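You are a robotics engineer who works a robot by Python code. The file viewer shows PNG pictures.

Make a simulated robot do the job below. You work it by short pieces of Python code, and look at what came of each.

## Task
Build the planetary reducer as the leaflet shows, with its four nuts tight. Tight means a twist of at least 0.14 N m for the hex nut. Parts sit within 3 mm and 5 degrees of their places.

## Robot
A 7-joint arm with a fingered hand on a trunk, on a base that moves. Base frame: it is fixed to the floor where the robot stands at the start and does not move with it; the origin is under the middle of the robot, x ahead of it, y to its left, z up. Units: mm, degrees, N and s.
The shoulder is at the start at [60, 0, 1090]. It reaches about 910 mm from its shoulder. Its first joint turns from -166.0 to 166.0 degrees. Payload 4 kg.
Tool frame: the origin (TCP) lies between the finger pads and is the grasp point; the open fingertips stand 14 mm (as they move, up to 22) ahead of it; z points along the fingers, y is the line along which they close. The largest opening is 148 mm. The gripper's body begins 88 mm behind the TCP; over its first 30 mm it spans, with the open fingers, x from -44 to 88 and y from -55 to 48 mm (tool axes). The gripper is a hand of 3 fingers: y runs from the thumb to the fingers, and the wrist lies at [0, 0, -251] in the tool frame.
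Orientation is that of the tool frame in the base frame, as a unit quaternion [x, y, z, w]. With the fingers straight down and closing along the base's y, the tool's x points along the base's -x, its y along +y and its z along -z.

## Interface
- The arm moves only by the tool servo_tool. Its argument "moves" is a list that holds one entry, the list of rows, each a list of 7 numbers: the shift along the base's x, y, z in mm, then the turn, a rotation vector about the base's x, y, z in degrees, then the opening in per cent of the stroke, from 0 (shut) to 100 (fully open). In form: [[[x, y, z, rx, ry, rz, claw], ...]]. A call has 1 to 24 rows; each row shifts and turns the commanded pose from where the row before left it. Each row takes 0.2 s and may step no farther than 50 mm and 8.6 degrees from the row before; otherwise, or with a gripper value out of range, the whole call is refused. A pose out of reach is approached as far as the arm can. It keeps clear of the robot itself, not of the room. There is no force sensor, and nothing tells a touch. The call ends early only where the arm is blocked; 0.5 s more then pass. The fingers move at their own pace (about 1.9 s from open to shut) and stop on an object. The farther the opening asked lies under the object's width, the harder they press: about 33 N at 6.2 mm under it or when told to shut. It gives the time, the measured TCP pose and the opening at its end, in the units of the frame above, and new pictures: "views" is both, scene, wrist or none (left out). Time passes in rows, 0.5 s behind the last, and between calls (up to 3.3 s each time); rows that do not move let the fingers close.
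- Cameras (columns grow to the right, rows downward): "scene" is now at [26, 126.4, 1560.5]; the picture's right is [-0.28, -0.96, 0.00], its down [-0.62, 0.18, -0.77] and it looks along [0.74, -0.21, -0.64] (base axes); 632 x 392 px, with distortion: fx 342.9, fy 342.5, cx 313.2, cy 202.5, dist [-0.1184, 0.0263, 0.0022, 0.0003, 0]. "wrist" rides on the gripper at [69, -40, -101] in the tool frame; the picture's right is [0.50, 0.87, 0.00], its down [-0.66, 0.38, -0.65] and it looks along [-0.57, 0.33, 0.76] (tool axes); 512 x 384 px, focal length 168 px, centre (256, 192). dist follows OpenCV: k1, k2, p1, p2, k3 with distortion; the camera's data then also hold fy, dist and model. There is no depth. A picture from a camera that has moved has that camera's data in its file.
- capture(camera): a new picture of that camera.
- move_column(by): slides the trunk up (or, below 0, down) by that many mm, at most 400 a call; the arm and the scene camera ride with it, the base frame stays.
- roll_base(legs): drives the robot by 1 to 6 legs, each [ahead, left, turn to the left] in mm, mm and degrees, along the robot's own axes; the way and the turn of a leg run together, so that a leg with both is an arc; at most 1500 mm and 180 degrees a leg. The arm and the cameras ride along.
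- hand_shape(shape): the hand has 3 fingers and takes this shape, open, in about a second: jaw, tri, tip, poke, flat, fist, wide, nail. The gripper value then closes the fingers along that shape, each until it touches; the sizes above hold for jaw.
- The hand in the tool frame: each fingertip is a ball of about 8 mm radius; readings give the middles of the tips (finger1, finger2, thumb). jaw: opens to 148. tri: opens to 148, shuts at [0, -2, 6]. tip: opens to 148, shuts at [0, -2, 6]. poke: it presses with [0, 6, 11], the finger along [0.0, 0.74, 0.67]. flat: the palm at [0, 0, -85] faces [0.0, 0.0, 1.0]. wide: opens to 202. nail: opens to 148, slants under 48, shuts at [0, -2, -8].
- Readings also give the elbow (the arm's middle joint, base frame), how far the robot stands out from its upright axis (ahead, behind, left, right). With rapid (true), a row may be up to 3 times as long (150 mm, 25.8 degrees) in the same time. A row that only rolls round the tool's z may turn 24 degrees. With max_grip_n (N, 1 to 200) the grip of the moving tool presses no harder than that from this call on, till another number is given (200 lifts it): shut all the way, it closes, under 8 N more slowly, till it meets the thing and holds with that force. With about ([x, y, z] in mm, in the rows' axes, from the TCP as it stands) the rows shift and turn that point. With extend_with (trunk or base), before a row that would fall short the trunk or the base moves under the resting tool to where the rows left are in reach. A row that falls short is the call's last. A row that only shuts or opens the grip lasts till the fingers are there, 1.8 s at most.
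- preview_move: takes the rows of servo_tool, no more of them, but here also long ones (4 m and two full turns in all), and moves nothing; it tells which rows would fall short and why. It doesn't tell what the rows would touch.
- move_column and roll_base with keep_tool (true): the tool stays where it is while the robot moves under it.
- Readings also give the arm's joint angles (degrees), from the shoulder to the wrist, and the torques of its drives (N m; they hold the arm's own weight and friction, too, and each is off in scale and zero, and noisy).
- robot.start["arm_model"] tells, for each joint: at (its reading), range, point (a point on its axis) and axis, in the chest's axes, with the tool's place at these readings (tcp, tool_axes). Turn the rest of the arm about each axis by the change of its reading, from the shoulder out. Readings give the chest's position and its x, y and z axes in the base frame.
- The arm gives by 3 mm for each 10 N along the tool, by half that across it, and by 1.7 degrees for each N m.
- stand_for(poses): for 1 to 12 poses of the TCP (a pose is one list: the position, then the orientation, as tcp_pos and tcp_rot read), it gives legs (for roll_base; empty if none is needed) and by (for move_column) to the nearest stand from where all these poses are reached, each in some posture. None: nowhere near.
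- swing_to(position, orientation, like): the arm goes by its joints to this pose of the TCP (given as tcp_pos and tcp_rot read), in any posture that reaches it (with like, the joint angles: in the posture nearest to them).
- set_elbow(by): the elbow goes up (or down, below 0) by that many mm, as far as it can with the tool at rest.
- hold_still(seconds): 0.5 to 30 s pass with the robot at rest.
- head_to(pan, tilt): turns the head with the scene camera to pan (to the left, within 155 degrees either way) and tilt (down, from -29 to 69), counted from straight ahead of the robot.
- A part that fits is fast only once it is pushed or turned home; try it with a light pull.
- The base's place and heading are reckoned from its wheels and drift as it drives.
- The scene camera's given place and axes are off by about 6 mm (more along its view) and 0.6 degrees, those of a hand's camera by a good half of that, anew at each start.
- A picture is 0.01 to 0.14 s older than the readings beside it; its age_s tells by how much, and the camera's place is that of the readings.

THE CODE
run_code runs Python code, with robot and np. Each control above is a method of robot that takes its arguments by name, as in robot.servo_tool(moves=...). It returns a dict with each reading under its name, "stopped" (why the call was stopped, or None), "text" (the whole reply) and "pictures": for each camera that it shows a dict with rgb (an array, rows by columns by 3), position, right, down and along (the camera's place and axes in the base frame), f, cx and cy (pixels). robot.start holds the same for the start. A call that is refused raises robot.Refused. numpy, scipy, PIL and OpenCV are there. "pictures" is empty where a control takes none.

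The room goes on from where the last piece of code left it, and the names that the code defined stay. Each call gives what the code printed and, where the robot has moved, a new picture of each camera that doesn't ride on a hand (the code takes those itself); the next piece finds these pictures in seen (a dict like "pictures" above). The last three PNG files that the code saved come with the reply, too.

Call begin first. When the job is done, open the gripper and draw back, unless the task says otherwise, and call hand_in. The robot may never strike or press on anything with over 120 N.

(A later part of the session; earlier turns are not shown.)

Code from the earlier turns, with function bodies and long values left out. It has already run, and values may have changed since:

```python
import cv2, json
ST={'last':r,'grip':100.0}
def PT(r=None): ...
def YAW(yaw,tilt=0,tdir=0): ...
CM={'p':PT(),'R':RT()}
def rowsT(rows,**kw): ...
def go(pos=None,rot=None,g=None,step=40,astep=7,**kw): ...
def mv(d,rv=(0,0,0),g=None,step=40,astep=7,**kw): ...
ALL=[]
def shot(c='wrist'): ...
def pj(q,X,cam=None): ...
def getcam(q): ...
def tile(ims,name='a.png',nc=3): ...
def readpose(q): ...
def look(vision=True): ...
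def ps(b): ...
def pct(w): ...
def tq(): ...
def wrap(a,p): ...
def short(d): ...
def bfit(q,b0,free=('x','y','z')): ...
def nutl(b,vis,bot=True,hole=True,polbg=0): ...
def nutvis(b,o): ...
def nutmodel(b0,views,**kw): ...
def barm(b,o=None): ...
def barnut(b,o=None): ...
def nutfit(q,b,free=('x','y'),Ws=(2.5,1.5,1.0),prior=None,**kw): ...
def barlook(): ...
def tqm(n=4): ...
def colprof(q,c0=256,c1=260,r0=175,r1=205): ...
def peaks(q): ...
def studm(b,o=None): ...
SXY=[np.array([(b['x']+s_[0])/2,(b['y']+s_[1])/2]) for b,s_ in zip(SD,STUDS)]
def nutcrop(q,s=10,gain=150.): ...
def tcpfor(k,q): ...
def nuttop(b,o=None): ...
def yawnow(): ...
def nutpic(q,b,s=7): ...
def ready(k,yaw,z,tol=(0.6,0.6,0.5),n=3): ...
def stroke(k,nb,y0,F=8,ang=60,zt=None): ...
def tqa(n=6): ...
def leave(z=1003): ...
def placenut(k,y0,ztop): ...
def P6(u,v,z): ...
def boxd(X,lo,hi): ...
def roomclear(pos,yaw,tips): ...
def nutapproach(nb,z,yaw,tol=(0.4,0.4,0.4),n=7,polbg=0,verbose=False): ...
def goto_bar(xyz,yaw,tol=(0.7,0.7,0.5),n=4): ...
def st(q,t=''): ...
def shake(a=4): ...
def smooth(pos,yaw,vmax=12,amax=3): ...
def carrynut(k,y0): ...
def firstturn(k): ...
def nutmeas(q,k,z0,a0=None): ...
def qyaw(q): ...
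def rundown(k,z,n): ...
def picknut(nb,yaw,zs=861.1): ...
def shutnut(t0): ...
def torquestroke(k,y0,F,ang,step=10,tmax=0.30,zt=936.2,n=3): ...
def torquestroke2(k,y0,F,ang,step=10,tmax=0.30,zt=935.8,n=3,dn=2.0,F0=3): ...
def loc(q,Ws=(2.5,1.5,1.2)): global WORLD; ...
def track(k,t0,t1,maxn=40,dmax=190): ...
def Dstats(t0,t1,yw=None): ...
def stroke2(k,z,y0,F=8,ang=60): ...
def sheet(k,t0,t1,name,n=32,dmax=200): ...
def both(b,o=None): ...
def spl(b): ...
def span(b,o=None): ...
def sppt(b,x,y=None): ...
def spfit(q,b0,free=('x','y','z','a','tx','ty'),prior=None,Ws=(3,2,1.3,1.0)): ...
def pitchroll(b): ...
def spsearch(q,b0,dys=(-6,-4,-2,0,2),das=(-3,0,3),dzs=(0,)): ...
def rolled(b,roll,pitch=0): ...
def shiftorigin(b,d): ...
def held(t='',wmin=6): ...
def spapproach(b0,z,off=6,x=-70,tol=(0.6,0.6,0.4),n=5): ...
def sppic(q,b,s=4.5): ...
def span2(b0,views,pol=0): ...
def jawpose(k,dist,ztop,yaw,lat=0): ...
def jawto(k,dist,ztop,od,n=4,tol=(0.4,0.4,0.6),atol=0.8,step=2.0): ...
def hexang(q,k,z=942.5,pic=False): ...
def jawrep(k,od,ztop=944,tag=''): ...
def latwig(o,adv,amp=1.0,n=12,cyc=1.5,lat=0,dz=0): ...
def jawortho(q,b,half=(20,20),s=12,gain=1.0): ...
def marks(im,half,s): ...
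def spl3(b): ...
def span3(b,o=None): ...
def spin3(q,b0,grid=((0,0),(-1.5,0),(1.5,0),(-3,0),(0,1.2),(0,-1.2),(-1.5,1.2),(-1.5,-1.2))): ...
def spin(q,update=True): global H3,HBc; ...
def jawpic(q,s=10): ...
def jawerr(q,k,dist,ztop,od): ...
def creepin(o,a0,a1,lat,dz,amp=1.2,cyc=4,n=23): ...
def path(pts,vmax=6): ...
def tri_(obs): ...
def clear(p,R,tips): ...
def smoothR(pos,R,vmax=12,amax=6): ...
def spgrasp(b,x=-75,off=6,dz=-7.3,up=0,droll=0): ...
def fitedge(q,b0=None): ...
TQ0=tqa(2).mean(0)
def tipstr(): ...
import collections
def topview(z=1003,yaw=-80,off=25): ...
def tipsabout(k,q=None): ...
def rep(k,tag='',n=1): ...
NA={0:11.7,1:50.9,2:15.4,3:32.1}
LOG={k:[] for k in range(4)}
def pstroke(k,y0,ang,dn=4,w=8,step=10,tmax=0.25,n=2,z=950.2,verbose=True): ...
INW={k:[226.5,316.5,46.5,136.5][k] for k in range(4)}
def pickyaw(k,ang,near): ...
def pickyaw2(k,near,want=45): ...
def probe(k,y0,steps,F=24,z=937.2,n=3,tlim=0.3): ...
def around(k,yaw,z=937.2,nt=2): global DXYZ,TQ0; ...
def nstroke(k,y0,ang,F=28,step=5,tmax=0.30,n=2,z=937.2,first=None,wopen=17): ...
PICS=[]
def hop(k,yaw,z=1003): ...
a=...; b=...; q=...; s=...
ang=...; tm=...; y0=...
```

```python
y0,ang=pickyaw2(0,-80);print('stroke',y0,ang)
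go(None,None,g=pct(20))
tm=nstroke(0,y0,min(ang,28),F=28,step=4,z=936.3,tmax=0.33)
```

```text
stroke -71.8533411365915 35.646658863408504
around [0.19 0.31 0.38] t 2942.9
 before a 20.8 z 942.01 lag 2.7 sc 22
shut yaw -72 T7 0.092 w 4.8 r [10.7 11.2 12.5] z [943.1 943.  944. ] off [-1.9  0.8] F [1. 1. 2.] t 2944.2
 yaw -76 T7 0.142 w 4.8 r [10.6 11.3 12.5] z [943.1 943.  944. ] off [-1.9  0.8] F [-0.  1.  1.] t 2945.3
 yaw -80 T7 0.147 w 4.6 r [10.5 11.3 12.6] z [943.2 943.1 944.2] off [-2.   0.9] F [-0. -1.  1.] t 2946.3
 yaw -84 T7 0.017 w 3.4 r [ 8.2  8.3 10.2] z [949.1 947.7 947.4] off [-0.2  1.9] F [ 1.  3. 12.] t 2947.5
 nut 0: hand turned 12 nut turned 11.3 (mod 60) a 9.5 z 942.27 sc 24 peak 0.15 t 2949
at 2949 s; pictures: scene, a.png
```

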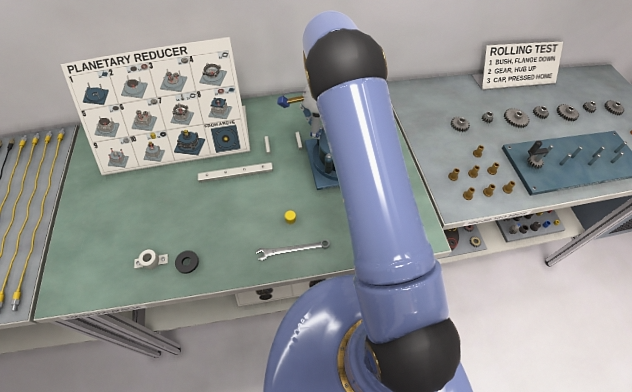

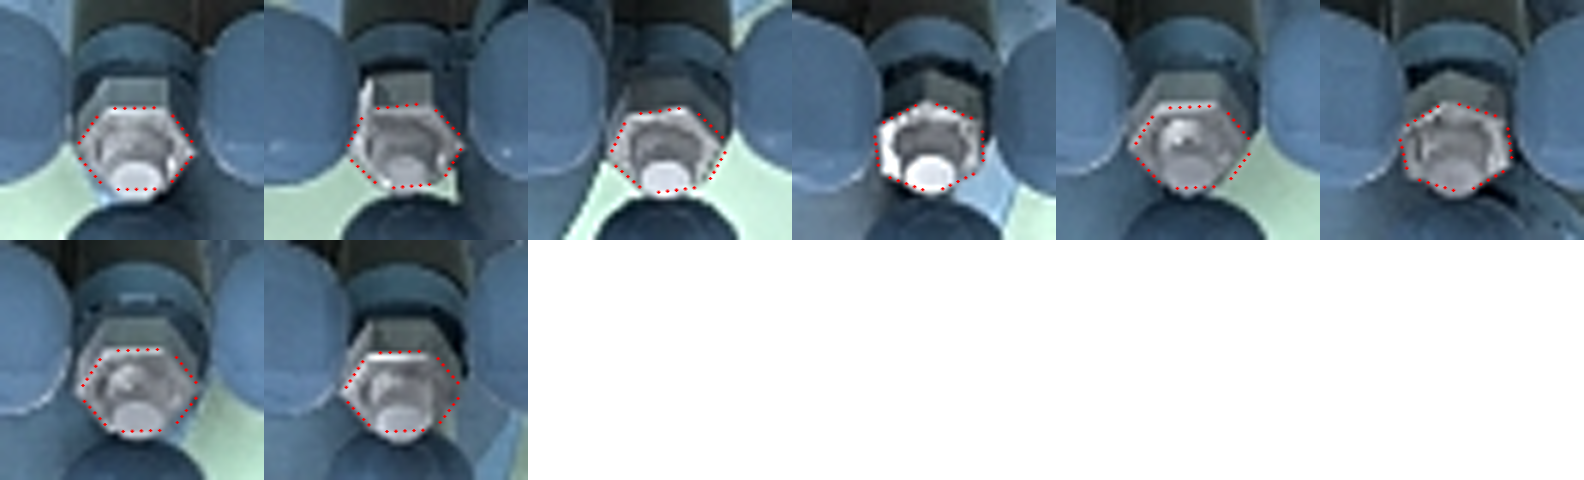

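```python
y0,ang=pickyaw2(0,-80);print('stroke',y0,ang)
go(None,None,g=pct(20))
tm=nstroke(0,y0,min(ang,40),F=21,step=5,z=936.9,tmax=0.33)
```

```text
stroke -83.50229941569454 23.99770058430545
around [0.41 1.19 1.12] t 2952.3
 before a 7.1 z 941.95 lag 0.6 sc 25
shut yaw -83 T7 0.032 w 4.9 r [11.2 11.3 11.5] z [944.7 944.2 945.9] off [ 0.4 -0.9] F [1. 0. 6.] t 2953.6
 yaw -88 T7 0.077 w 4.3 r [ 9.1 10.3  9.2] z [948.5 947.8 948.6] off [ 0.4 -1.9] F [-1. -1.  7.] t 2954.8
 nut 0: hand turned 5 nut turned 6.1 (mod 60) a 1.1 z 942.20 sc 23 peak 0.08 t 2956
at 2956 s; pictures: scene, a.png
```

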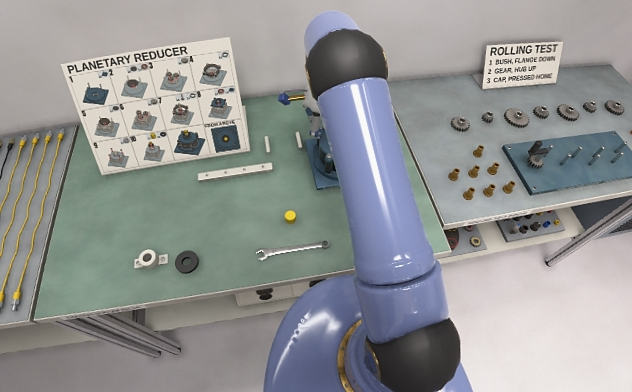

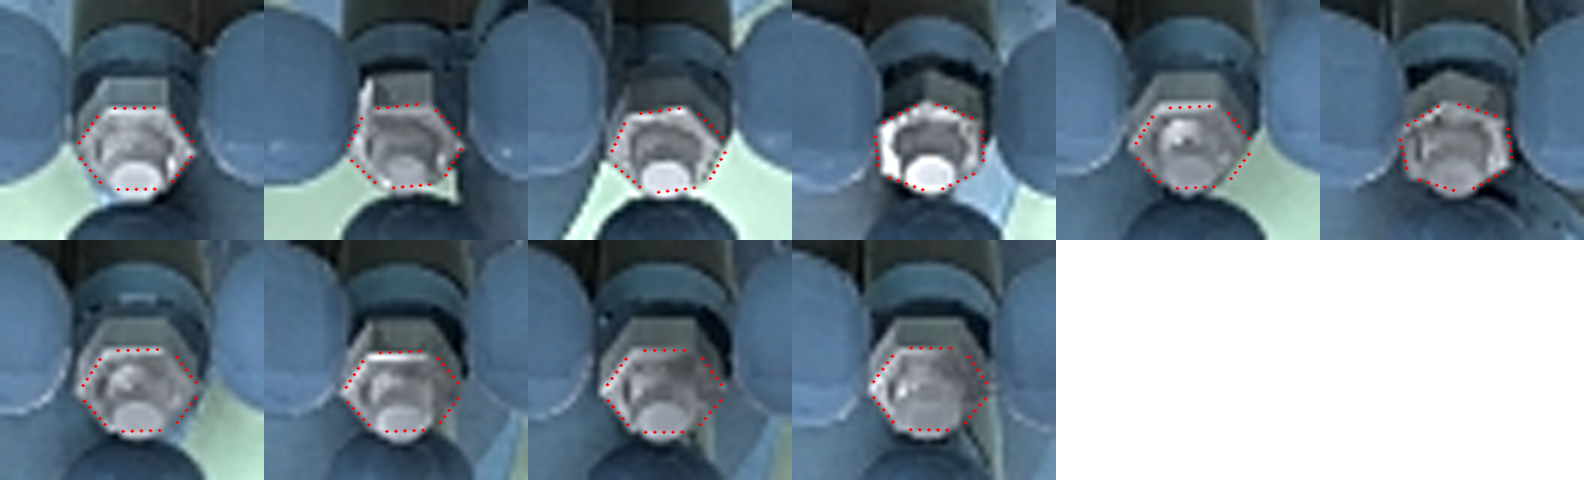

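```python
def pickyaw2(k,near,want=45,lag0=5):
    best=None
    for j in range(-6,4):
        for lag in range(2,18):
            y=NA[k]+30+60*j-lag;s=(y-INW[k])%120
            if not(24<s<=94) or not -200<y<110: continue
            room=s-24;sc=min(room+lag,want+3)-0.5*abs(lag-lag0)-0.02*abs(y-near)
            if best is None or sc>best[0]: best=(sc,y,min(room,want))
    return best[1],best[2]
for i in range(3):
    y0,ang=pickyaw2(0,-60);print('stroke',y0,ang)
    go(None,None,g=pct(20));a_=NA[0]
    tm=nstroke(0,y0,min(ang,45),F=13,step=9,z=937.4,tmax=0.2)
    if tm>0.13: break
```

```text
stroke -39.918931243421966 45
around [-0.57 -0.38  0.49] t 2959.4
 before a 7.5 z 942.16 lag 17.4 sc 14
shut yaw -40 T7 0.072 w 6.8 r [ 8.5  8.7 13.5] z [949.3 949.8 947.1] off [-1.6  0.1] F [-5. -1.  9.] t 2960.7
 yaw -49 T7 -0.008 w 5.8 r [8.9 9.1 9.6] z [948.2 949.9 949. ] off [-0.8  0.6] F [-0.  0.  6.] t 2962.1
 nut 0: hand turned 9 nut turned -6.1 (mod 60) a 13.6 z 942.76 sc 9 peak 0.00 t 2964
stroke -81.36474549577457 28.13525450422543
around [ 0.14 -0.25  0.31] t 2966.6
 before a 4.2 z 942.20 lag -4.5 sc 20
shut yaw -82 T7 -0.048 w 5.9 r [10.9 10.8 10.5] z [949.3 946.3 946.2] off [1.  0.9] F [-3. -0. 11.] t 2967.9
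 yaw -91 T7 0.087 w 5.1 r [10.5 10.3  9.8] z [949.1 947.3 946.9] off [0.7 0.6] F [-1.  0.  5.] t 2969.2
 yaw -100 T7 0.117 w 5.2 r [ 8.8 13.1 10.7] z [947.7 947.6 946. ] off [-0.7 -1.7] F [-3. -1.  6.] t 2970.3
 yaw -109 T7 0.127 w 5.1 r [ 9.  13.8 10.7] z [947.7 946.2 946. ] off [-0.9 -1.4] F [-4.  0.  8.] t 2971.7
 yaw -110 T7 0.107 w 5.2 r [ 8.6 13.7 10.3] z [947.3 946.  945.9] off [-0.4 -1.4] F [-4.  2.  8.] t 2972.8
 nut 0: hand turned 28 nut turned -2.2 (mod 60) a 6.3 z 942.44 sc 18 peak 0.13 t 2974
stroke -39.6932889933545 45
around [-0.23  0.11 -0.5 ] t 2978.4
 before a 4.8 z 942.16 lag 14.5 sc 16
shut yaw -40 T7 -0.018 w 8.0 r [11.9 11.9 12.7] z [946.  946.4 945.7] off [-0.1 -0.1] F [-0.  0.  2.] t 2979.9
 yaw -49 T7 0.072 w 7.9 r [10.9 13.8 12.1] z [947.  947.4 946.7] off [ 0.6 -0.7] F [ 4. -0.  1.] t 2981.3
 yaw -58 T7 0.142 w 7.9 r [12.4 13.9 11.8] z [947.4 947.4 946.7] off [ 0.8 -0.6] F [1. 0. 3.] t 2982.6
 yaw -67 T7 0.072 w 8.2 r [11.6 13.2 12.2] z [947.8 947.5 947.6] off [ 1.2 -0.9] F [1. 1. 3.] t 2983.9
 yaw -76 T7 0.037 w 7.6 r [12.1 12.9 10.8] z [947.5 947.4 947.7] off [ 1.2 -0.7] F [1. 1. 3.] t 2985.2
 yaw -85 T7 0.057 w 6.8 r [11.5 12.5 10.1] z [947.4 947.4 946.9] off [ 1.  -0.6] F [1. 2. 3.] t 2986.6
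 nut 0: hand turned 45 nut turned -3.8 (mod 60) a 8.6 z 942.28 sc 18 peak 0.14 t 2988
at 2988 s; pictures: scene, a.png
```

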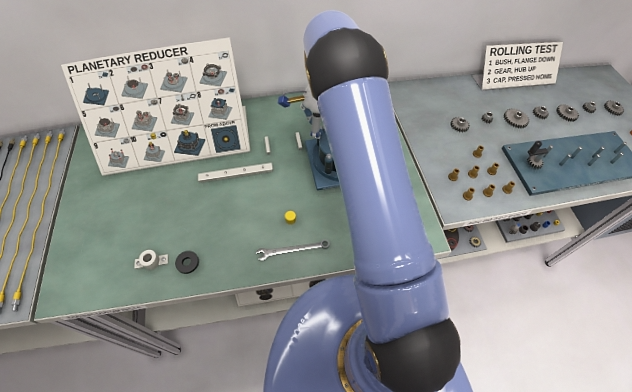

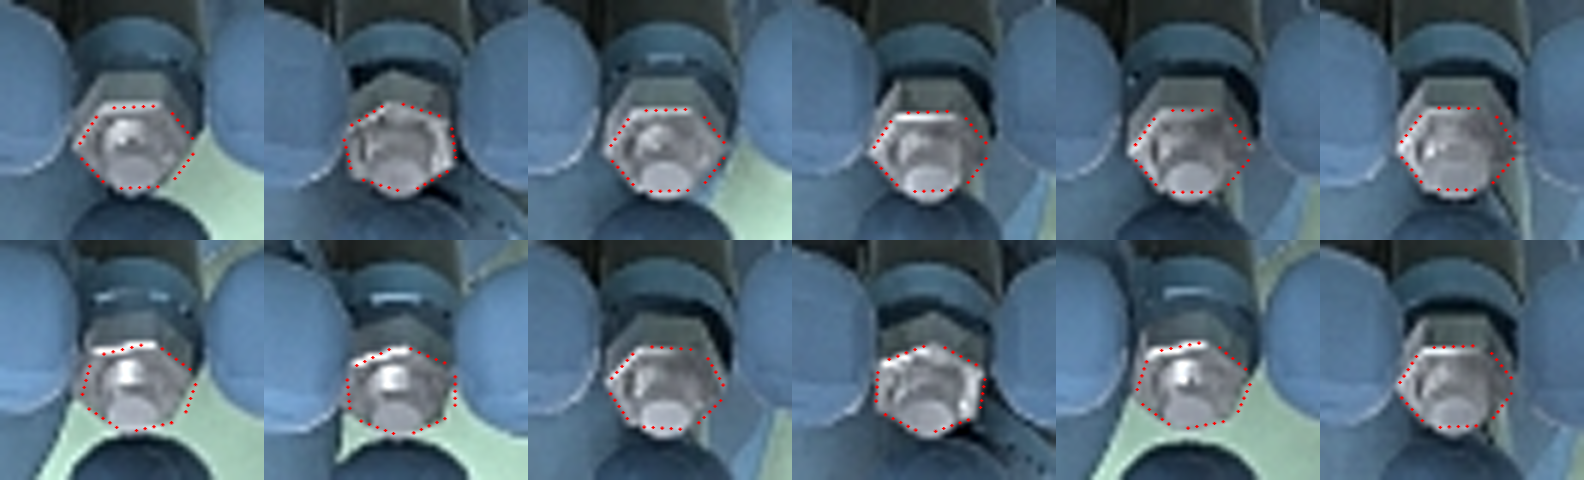

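```python
NA[0]=5.5
y0,ang=pickyaw2(0,-60,want=24);print('stroke',y0,ang)
go(None,None,g=pct(20))
tm=nstroke(0,y0,ang,F=22,step=4,z=938.0,tmax=0.3)
```

```text
stroke -89.5 20.0
around [ 0.64 -0.65  0.02] t 2989.8
 before a 5.7 z 942.48 lag 5.2 sc 24
shut yaw -90 T7 0.042 w 4.0 r [ 7.5 11.6  9.2] z [949.  949.2 949.9] off [-1.5 -2.5] F [ 1. -1.  7.] t 2991.5
 nut 0: hand turned 0 nut turned -0.4 (mod 60) a 6.1 z 942.29 sc 10 peak 0.00 t 2993
at 2993 s; pictures: scene, a.png
```

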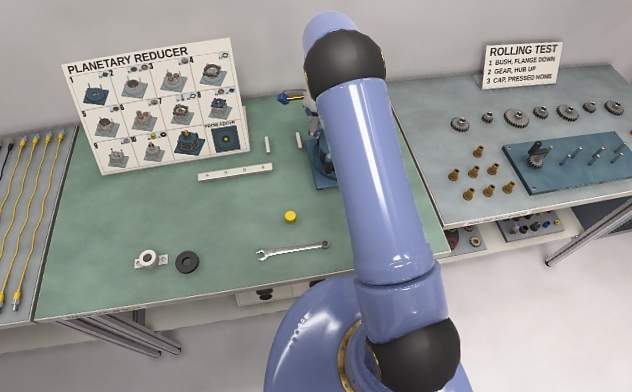

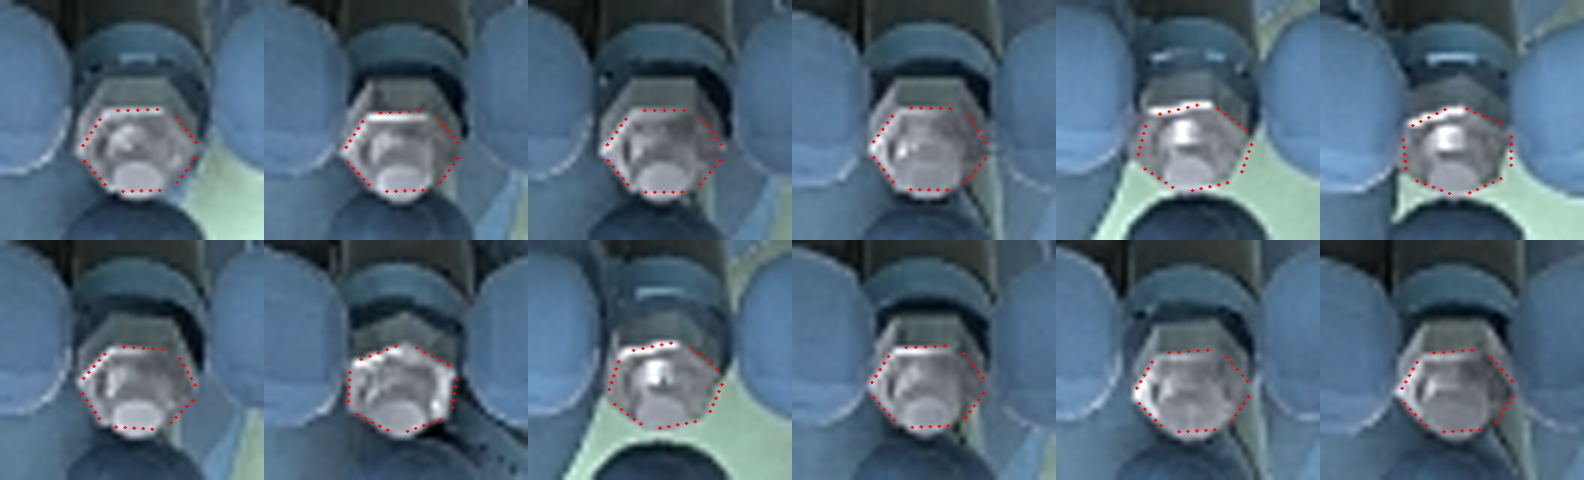

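```python
def softshut(k,F):
    rowsT([[0,0,0,0,0,0,pct(14)]],max_grip_n=6);rep(k,' 14')
    rowsT([[0,0,0,0,0,0,0]]*2,max_grip_n=5);t7,r,zz=rep(k,' F5')
    if r.min()<10 or zz.max()>948.3: return t7,r*0,zz
    rowsT([[0,0,0,0,0,0,0]],max_grip_n=F);return rep(k,'shut')
def nstroke(k,y0,ang,F=28,step=5,tmax=0.30,n=2,z=937.2,first=None,wopen=17):
    q=around(k,y0,z);b=nutmeas(q,k,942.0,(NA[k],NA[k]+15));a0=b['a'];print(' before a %.1f z %.2f lag %.1f sc %.0f'%(a0%60,b['z'],wrap(a0+30-y0,60),b['sc']))
    t7,r,zz=softshut(k,F)
    y=y0;tm=0
    while y>y0-ang+0.5 and r.mean()>9.8 and zz.max()<948.8:
        d=min(first or step,y-(y0-ang));first=None;mv([0,0,0],[0,0,-d],astep=5);y-=d;t7,r,zz=rep(k,n=n);LOG[k].append((ST['last']['clock'],y,t7,ST['last']['gripper_width']))
        if zz.max()<948.8: tm=max(tm,t7)
        if t7>tmax or (tm>0.2 and t7<0.7*tm): break
    qh=shot()
    rowsT([[0,0,0,0,0,0,pct(wopen)],[0,0,1,0,0,0,pct(wopen)]],max_grip_n=200);q2=look();b=nutmeas(q2,k,942.0,(a0-(y0-y),a0-(y0-y)+15,a0-(y0-y)+30,a0-(y0-y)+45))
    print(' nut %d: hand turned %.0f nut turned %.1f (mod 60) a %.1f z %.2f sc %.0f peak %.2f t %.0f'%(k,y0-y,(a0-b['a']+10)%60-10,b['a']%60,b['z'],b['sc'],tm,ST['last']['clock']));NA[k]=b['a']%60
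    PICS.append(np.hstack([nutpic(q,dict(b,a=a0),6),nutpic(qh,b,6),nutpic(q2,b,6)]));tile(PICS[-4:],'a.png',2);return tm
PICS=[]
go(None,None,g=pct(20.5))
tm=nstroke(0,-87.5,22,F=20,step=4,z=937.2,tmax=0.3)
```

```text
around [-0.05  0.06  0.23] t 2995.8
 before a 1.8 z 942.42 lag -0.7 sc 29
 14 yaw -87 T7 0.002 w 14.8 r [13.7 13.5 14.5] z [944.7 946.  944.5] off [0.1 0. ] F [-0. -0.  0.] t 2996.7
 F5 yaw -87 T7 0.012 w 5.0 r [10.8 11.7 13.7] z [947.  946.5 946.5] off [-2.5  0.9] F [-1.  0.  5.] t 2997.8
shut yaw -87 T7 -0.018 w 3.7 r [10.7 12.9 11.2] z [947.7 948.1 946.8] off [-1.8  0.1] F [-1.  1.  5.] t 2998.3
 yaw -91 T7 0.042 w 3.2 r [10.   9.9 10.1] z [951.1 950.5 950.6] off [-1.8  0.9] F [-1. -0. 10.] t 2999.5
 nut 0: hand turned 4 nut turned -0.3 (mod 60) a 2.1 z 942.00 sc 21 peak 0.00 t 3001
at 3001 s; pictures: scene, a.png
```

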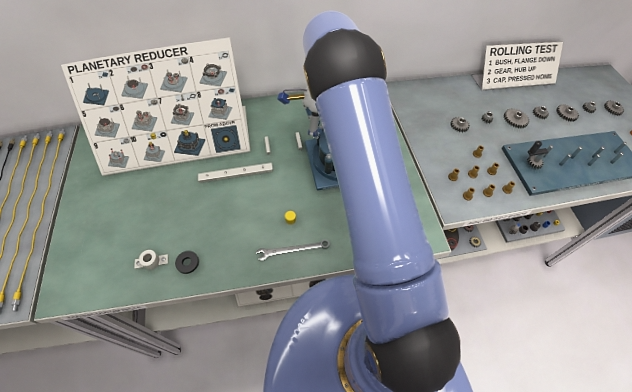

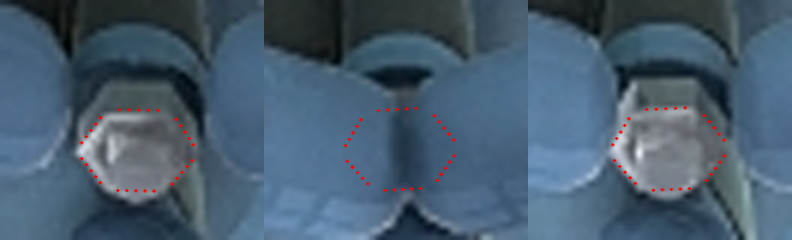

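```python
ims=[]
for x in [x for x in ALL if x['cam']=='wrist' and 2563<x['r']['clock']<2590]:
    for k in (0,):
        c=np.array([*SXY[k],940.]);o=getcam(x)[0];u,v=pj(x,c);d=c-o
        if 10<u<500 and 5<v<300 and np.linalg.norm(d)<110 and d@getcam(x)[1][:,2]>10:
            el=np.degrees(np.arcsin(-d[2]/np.linalg.norm(d)))
            f=d/np.linalg.norm(d);r_=np.cross(f,[0,0,1]);r_/=np.linalg.norm(r_);up=np.cross(r_,f)
            g=(np.arange(420)-210)/14.;A,B=np.meshgrid(g,-g);X=c+A[...,None]*r_+B[...,None]*up
            m=pj(x,X).astype(np.float32);im=cv2.remap(x['rgb'],m[...,0],m[...,1],cv2.INTER_CUBIC)
            cv2.putText(im,'%d d%.0f el%.0f'%(x['r']['clock'],np.linalg.norm(d),el),(3,18),cv2.FONT_HERSHEY_SIMPLEX,0.6,(255,255,0),2);ims.append(im)
print(len(ims));tile(ims[:8],'a.png',4)
```

```text
2
at 3001 s; pictures: a.png
```

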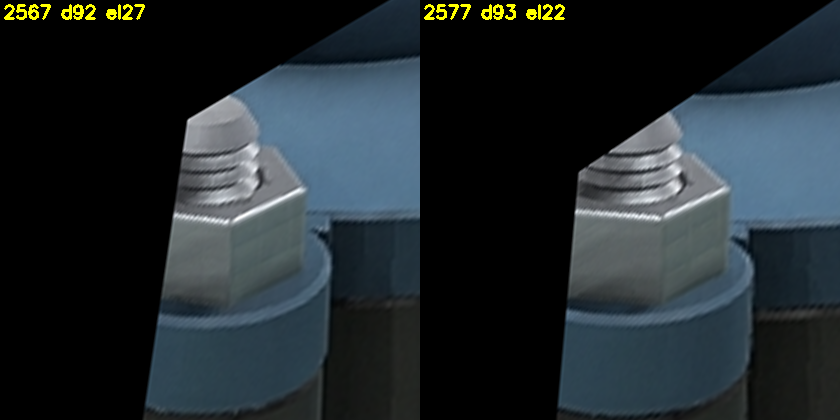

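```python
go(None,None,g=pct(20.5))
q=around(0,-36,937.0);b=nutmeas(q,0,942.0);print(ps(b),b['sc'],'lag',wrap(b['a']+30+36,60))
ims=[]
def cp(tag):
    x=shot();im=cv2.resize(x['rgb'][150:240,200:312],None,fx=4.5,fy=4.5,interpolation=cv2.INTER_CUBIC);cv2.putText(im,tag,(3,18),cv2.FONT_HERSHEY_SIMPLEX,0.6,(255,255,0),2);ims.append(im)
cp('open')
for w_ in (15,11.5,8):
    rowsT([[0,0,0,0,0,0,pct(w_)]],max_grip_n=200);rep(0,'w%g'%w_);print(ST['last']['fingertips']);cp('w%g'%w_)
tile(ims,'a.png',4)
```

```text
around [ 0.85 -0.44 -0.3 ] t 3006.6
xyz 864.09 -251.73 941.55 tilt 0.00 0.00 a 45.60 14.356320926356121 lag -8.399745403692577
w15 yaw -36 T7 -0.068 w 14.4 r [10.6 14.8 15.3] z [949.3 947.4 947.5] off [ 0.2 -2.5] F [ 1. -4.  1.] t 3008.0
[[11.3, 6.6, -10.5], [-11.1, 7.0, -8.6], [-0.5, -14.1, -8.8]]
w11.5 yaw -36 T7 0.012 w 11.4 r [11.2 10.7 12.6] z [947.2 949.5 947.1] off [-0.2 -1.9] F [ 2. -3.  0.] t 3008.8
[[11.0, 7.2, -8.8], [-8.1, 5.3, -11.1], [0.3, -11.5, -8.7]]
w8 yaw -36 T7 0.062 w 8.7 r [ 8.9 12.5 12.7] z [946.9 947.2 947.2] off [-0.1 -3. ] F [ 2. -5.  2.] t 3009.6
[[9.7, 6.9, -8.8], [-9.2, 5.4, -9.1], [-0.1, -11.0, -9.2]]
at 3010 s; pictures: scene
```

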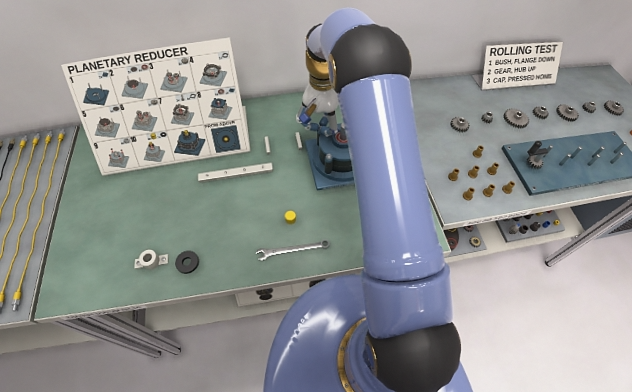

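```python
rowsT([[0,0,0,0,0,0,pct(16)],[0,0,0,0,0,-7,pct(16)],[0,0,0,0,0,-7,pct(16)]]);tile(ims,'b.png',2)
smooth([*SXY[0],1000],-50,vmax=15);smooth([SXY[0][0]+45,SXY[0][1]-54,1000],-50,vmax=20);q=look(True)
a,s,c,im=hexang(q,0,942.1,True);print(a,s,c[:2]-SXY[0]);tile([im],'c.png',1)
```

```text
0.5213637748170584 22.95903283870878 [-0.3 -0.3]
at 3014 s; pictures: scene, b.png, c.png
```

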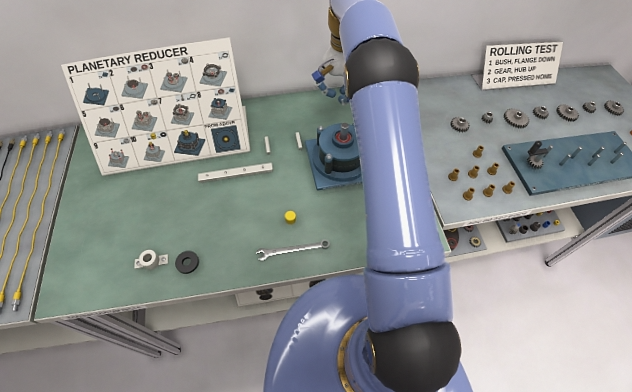

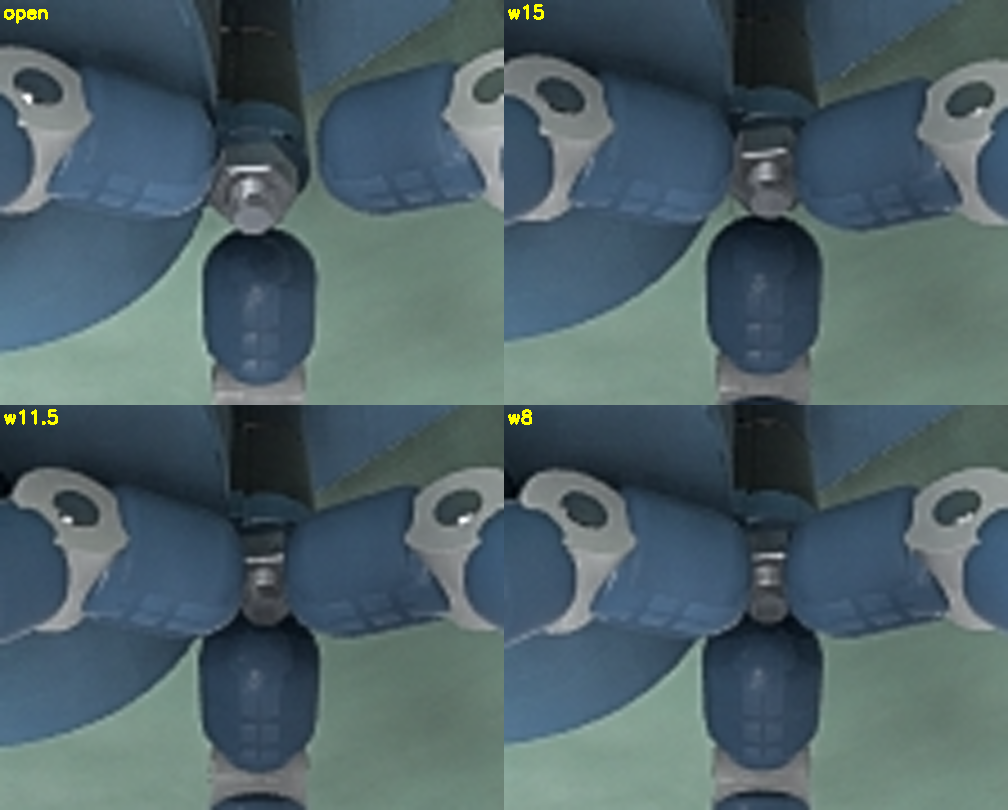

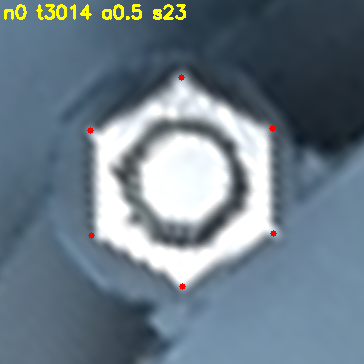

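```python
G=collections.defaultdict(list)
for x in ALL:
    if x['cam']=='wrist' and x['r']['clock']>2620 and 'sd' in x:
        p=x['tool'][0];d=[np.hypot(p[0]-s[0],p[1]-s[1]) for s in SXY];k=int(np.argmin(d))
        if d[k]<8: G[(k,'low' if p[2]<945 else 'mid' if p[2]<965 else 'high')].append(np.r_[p-readpose(x)[0],x['sd'][:3],qyaw(x),x['r']['clock']])
for k,v in sorted(G.items()):
    v=np.array(v);print(k,len(v),'mean',v[:,:3].mean(0).round(2),'sd',v[:,:3].std(0).round(2),'fit sd',v[:,3:6].mean(0).round(2))
v=np.array(G[(0,'low')]);print(v[::2,[0,1,2,6,7]].round(1))
```

```text
(0, 'high') 3 mean [ 0.1   0.3  -0.42] sd [0.26 0.47 0.5 ] fit sd [0.13 0.14 0.22]
(0, 'low') 36 mean [-0.25 -0.01 -0.34] sd [0.36 0.41 0.33] fit sd [0.1  0.12 0.14]
(0, 'mid') 2 mean [-0.68  0.15 -0.92] sd [0.17 0.38 0.07] fit sd [0.11 0.14 0.16]
(1, 'high') 1 mean [-0.31  0.32 -0.63] sd [0. 0. 0.] fit sd [0.13 0.14 0.21]
(1, 'low') 14 mean [-0.17 -0.32 -0.38] sd [0.29 0.3  0.4 ] fit sd [0.09 0.11 0.12]
(2, 'high') 1 mean [ 0.07 -0.   -0.21] sd [0. 0. 0.] fit sd [0.09 0.08 0.14]
(2, 'low') 19 mean [-0.17 -0.17 -0.41] sd [0.39 0.28 0.44] fit sd [0.07 0.06 0.11]
(2, 'mid') 35 mean [-0.03  0.09 -0.37] sd [0.31 0.43 0.37] fit sd [0.06 0.06 0.1 ]
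(3, 'high') 1 mean [-0.6   0.36 -0.08] sd [0. 0. 0.] fit sd [0.12 0.1  0.19]
(3, 'low') 2 mean [ 0.29 -0.43 -0.57] sd [0.4  0.4  0.27] fit sd [0.11 0.08 0.13]
(3, 'mid') 1 mean [ 0.17 -0.19 -0.44] sd [0. 0. 0.] fit sd [0.1  0.07 0.12]
[[  -0.2   -0.    -0.1  -80.2 2629.3]
 [  -0.3   -0.1   -0.6  -92.1 2635.6]
 [  -0.6   -0.3   -0.4  -67.1 2928.8]
 [  -0.9    0.3   -0.5  -71.7 2940.9]
 [  -0.7    0.9   -0.4  -71.8 2941.9]
 [  -0.     0.8   -0.9  -84.  2949. ]
 [   0.3   -0.1   -0.4  -83.4 2950.6]
 [  -0.3   -0.4    0.1  -83.4 2951.8]
 [  -0.1   -0.1    0.   -39.7 2958.4]
 [  -0.1   -0.3   -0.7  -48.9 2963.6]
 [   0.5   -0.1   -0.6  -81.6 2966.1]
 [  -0.9   -0.4   -0.5  -39.6 2976.9]
 [  -0.    -0.5   -0.4  -39.6 2977.9]
 [   0.1   -0.5   -0.6  -89.7 2989.3]
 [  -0.2    0.7   -0.2  -87.7 2994.1]
 [  -0.2    0.     0.1  -87.3 2995.3]
 [  -0.6   -0.5   -0.1  -35.8 3003.4]
 [  -0.4   -0.7   -0.5  -36.4 3005.3]]
at 3014 s; pictures: none, as the robot has not moved
```

```python
NA[0]=0.5
def softshut(k,F):
    rowsT([[0,0,0,0,0,0,0]]*2,max_grip_n=min(F,10));t7,r,zz=rep(k,' F10')
    if r.mean()<10.3 or zz.max()>948.5: return t7,r*0,zz
    rowsT([[0,0,0,0,0,0,0]],max_grip_n=F);return rep(k,'shut')
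ST['grip']=pct(20);smooth([*SXY[0],1000],-98,vmax=20);go([*SXY[0],948],YAW(-98),step=14)
tm=nstroke(0,-98,14,F=20,step=3.5,z=937.2,tmax=0.26)
```

```text
around [ 0.66 -0.34 -0.64] t 3022.0
 before a 1.6 z 942.45 lag 9.6 sc 16
 F10 yaw -98 T7 0.032 w 8.0 r [12.9 12.2 11.3] z [946.6 947.1 947. ] off [1.1 0.4] F [ 0. -1.  2.] t 3023.3
shut yaw -98 T7 0.042 w 7.3 r [12.7 12.1 10.6] z [946.6 947.1 947. ] off [0.9 0.5] F [ 1. -0.  2.] t 3024.0
 yaw -102 T7 0.147 w 7.2 r [12.7 12.2 10.6] z [946.5 947.2 947.1] off [0.9 0.3] F [-2. -1.  1.] t 3025.2
 yaw -105 T7 0.237 w 6.7 r [13.4 12.3 10.7] z [947.3 947.4 947.3] off [0.6 0.2] F [-2. -1.  3.] t 3026.1
 yaw -109 T7 0.227 w 7.0 r [12.4 13.2 11.7] z [947.3 946.2 947.7] off [ 0.6 -0. ] F [-0. -2.  3.] t 3027.3
 yaw -112 T7 0.247 w 7.0 r [12.6 13.4 11.8] z [948.  945.9 947.8] off [0.8 0.3] F [ 0. -2.  3.] t 3028.5
 nut 0: hand turned 14 nut turned 1.3 (mod 60) a 0.3 z 942.66 sc 13 peak 0.25 t 3030
at 3030 s; pictures: scene, a.png
```

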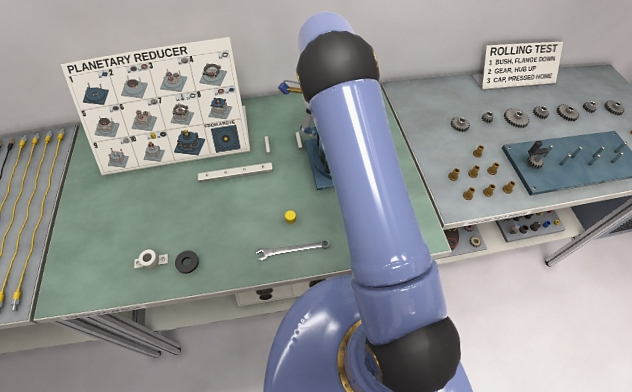

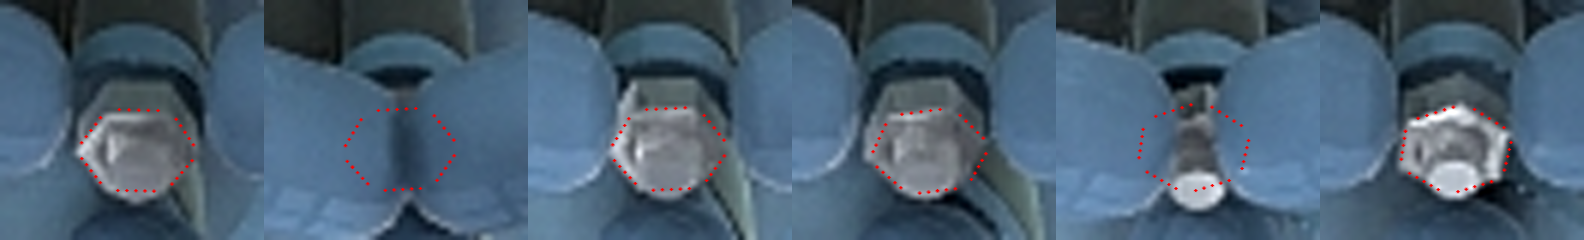

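```python
STOP={0:0.5,1:26.3,2:47.5,3:16.5};HIST=[]
def survey(z=1020,first=True):
    ims={}
    for ks,u_ in (((0,1),-305),((2,3),-400)):
        smooth([816,u_,z],-92,vmax=30);q=look(True)
        for k in ks:
            a,s,c,im=hexang(q,k,942.1,True);ims[k]=im;NA[k]=a;HIST.append((k,ST['last']['clock'],a));print('nut',k,'a %.1f'%a,'back from stop %.1f'%wrap(a-STOP[k],60),'s %.0f'%s,'t',ST['last']['clock'])
    tile([ims[k] for k in range(4)],'c.png',4)
go([*SXY[0],1020],step=16);survey()
```

```text
nut 0 a 3.5 back from stop 3.0 s 16 t 3036.9
nut 1 a 30.1 back from stop 3.8 s 21 t 3036.9
nut 2 a 49.4 back from stop 1.9 s 19 t 3038.3
nut 3 a 16.4 back from stop -0.1 s 16 t 3038.3
at 3038 s; pictures: scene, c.png
```

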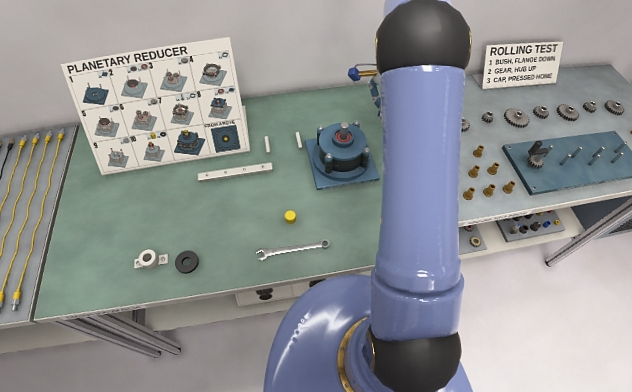

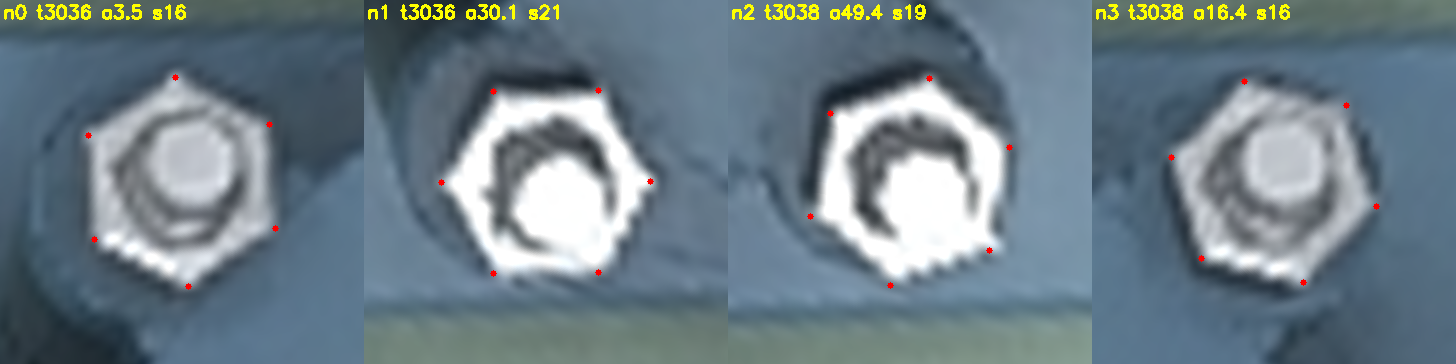

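```python
ST['grip']=pct(20);smooth([*SXY[3],1003],-141.5,vmax=25);go([*SXY[3],948],YAW(-141.5),step=14)
tm=nstroke(3,-141.5,16,F=24,step=4,z=937.5,tmax=0.27)
```

```text
around [-0.18  0.13 -0.59] t 3047.5
 before a 17.4 z 942.96 lag 8.9 sc 25
 F10 yaw -142 T7 -0.008 w 8.3 r [10.8 12.8 11.6] z [945.4 946.6 946.3] off [ 0.2 -0.2] F [ 0. -1.  1.] t 3049.0
shut yaw -142 T7 0.042 w 7.9 r [11.7 12.7 11.5] z [946.5 946.7 947.5] off [ 0.2 -0.1] F [ 1. -1.  2.] t 3049.8
 yaw -146 T7 0.187 w 7.4 r [11.7 13.  11.7] z [945.8 946.8 946.3] off [-0.2 -0.1] F [ 0. -1.  3.] t 3051.1
 yaw -150 T7 0.237 w 7.0 r [12.6 13.  10.5] z [945.4 945.9 946. ] off [ 0.  -1.4] F [-1. -1.  4.] t 3052.3
 yaw -154 T7 0.262 w 7.1 r [13.6 13.4 10.4] z [944.8 946.6 946. ] off [ 0.  -1.4] F [ 1. -0.  3.] t 3053.6
 yaw -158 T7 0.237 w 7.1 r [14.7 13.2 10.4] z [944.7 946.7 946.1] off [ 0.2 -1.5] F [0. 0. 4.] t 3054.7
 nut 3: hand turned 16 nut turned -4.0 (mod 60) a 21.4 z 943.10 sc 18 peak 0.26 t 3056
at 3056 s; pictures: scene, a.png
```

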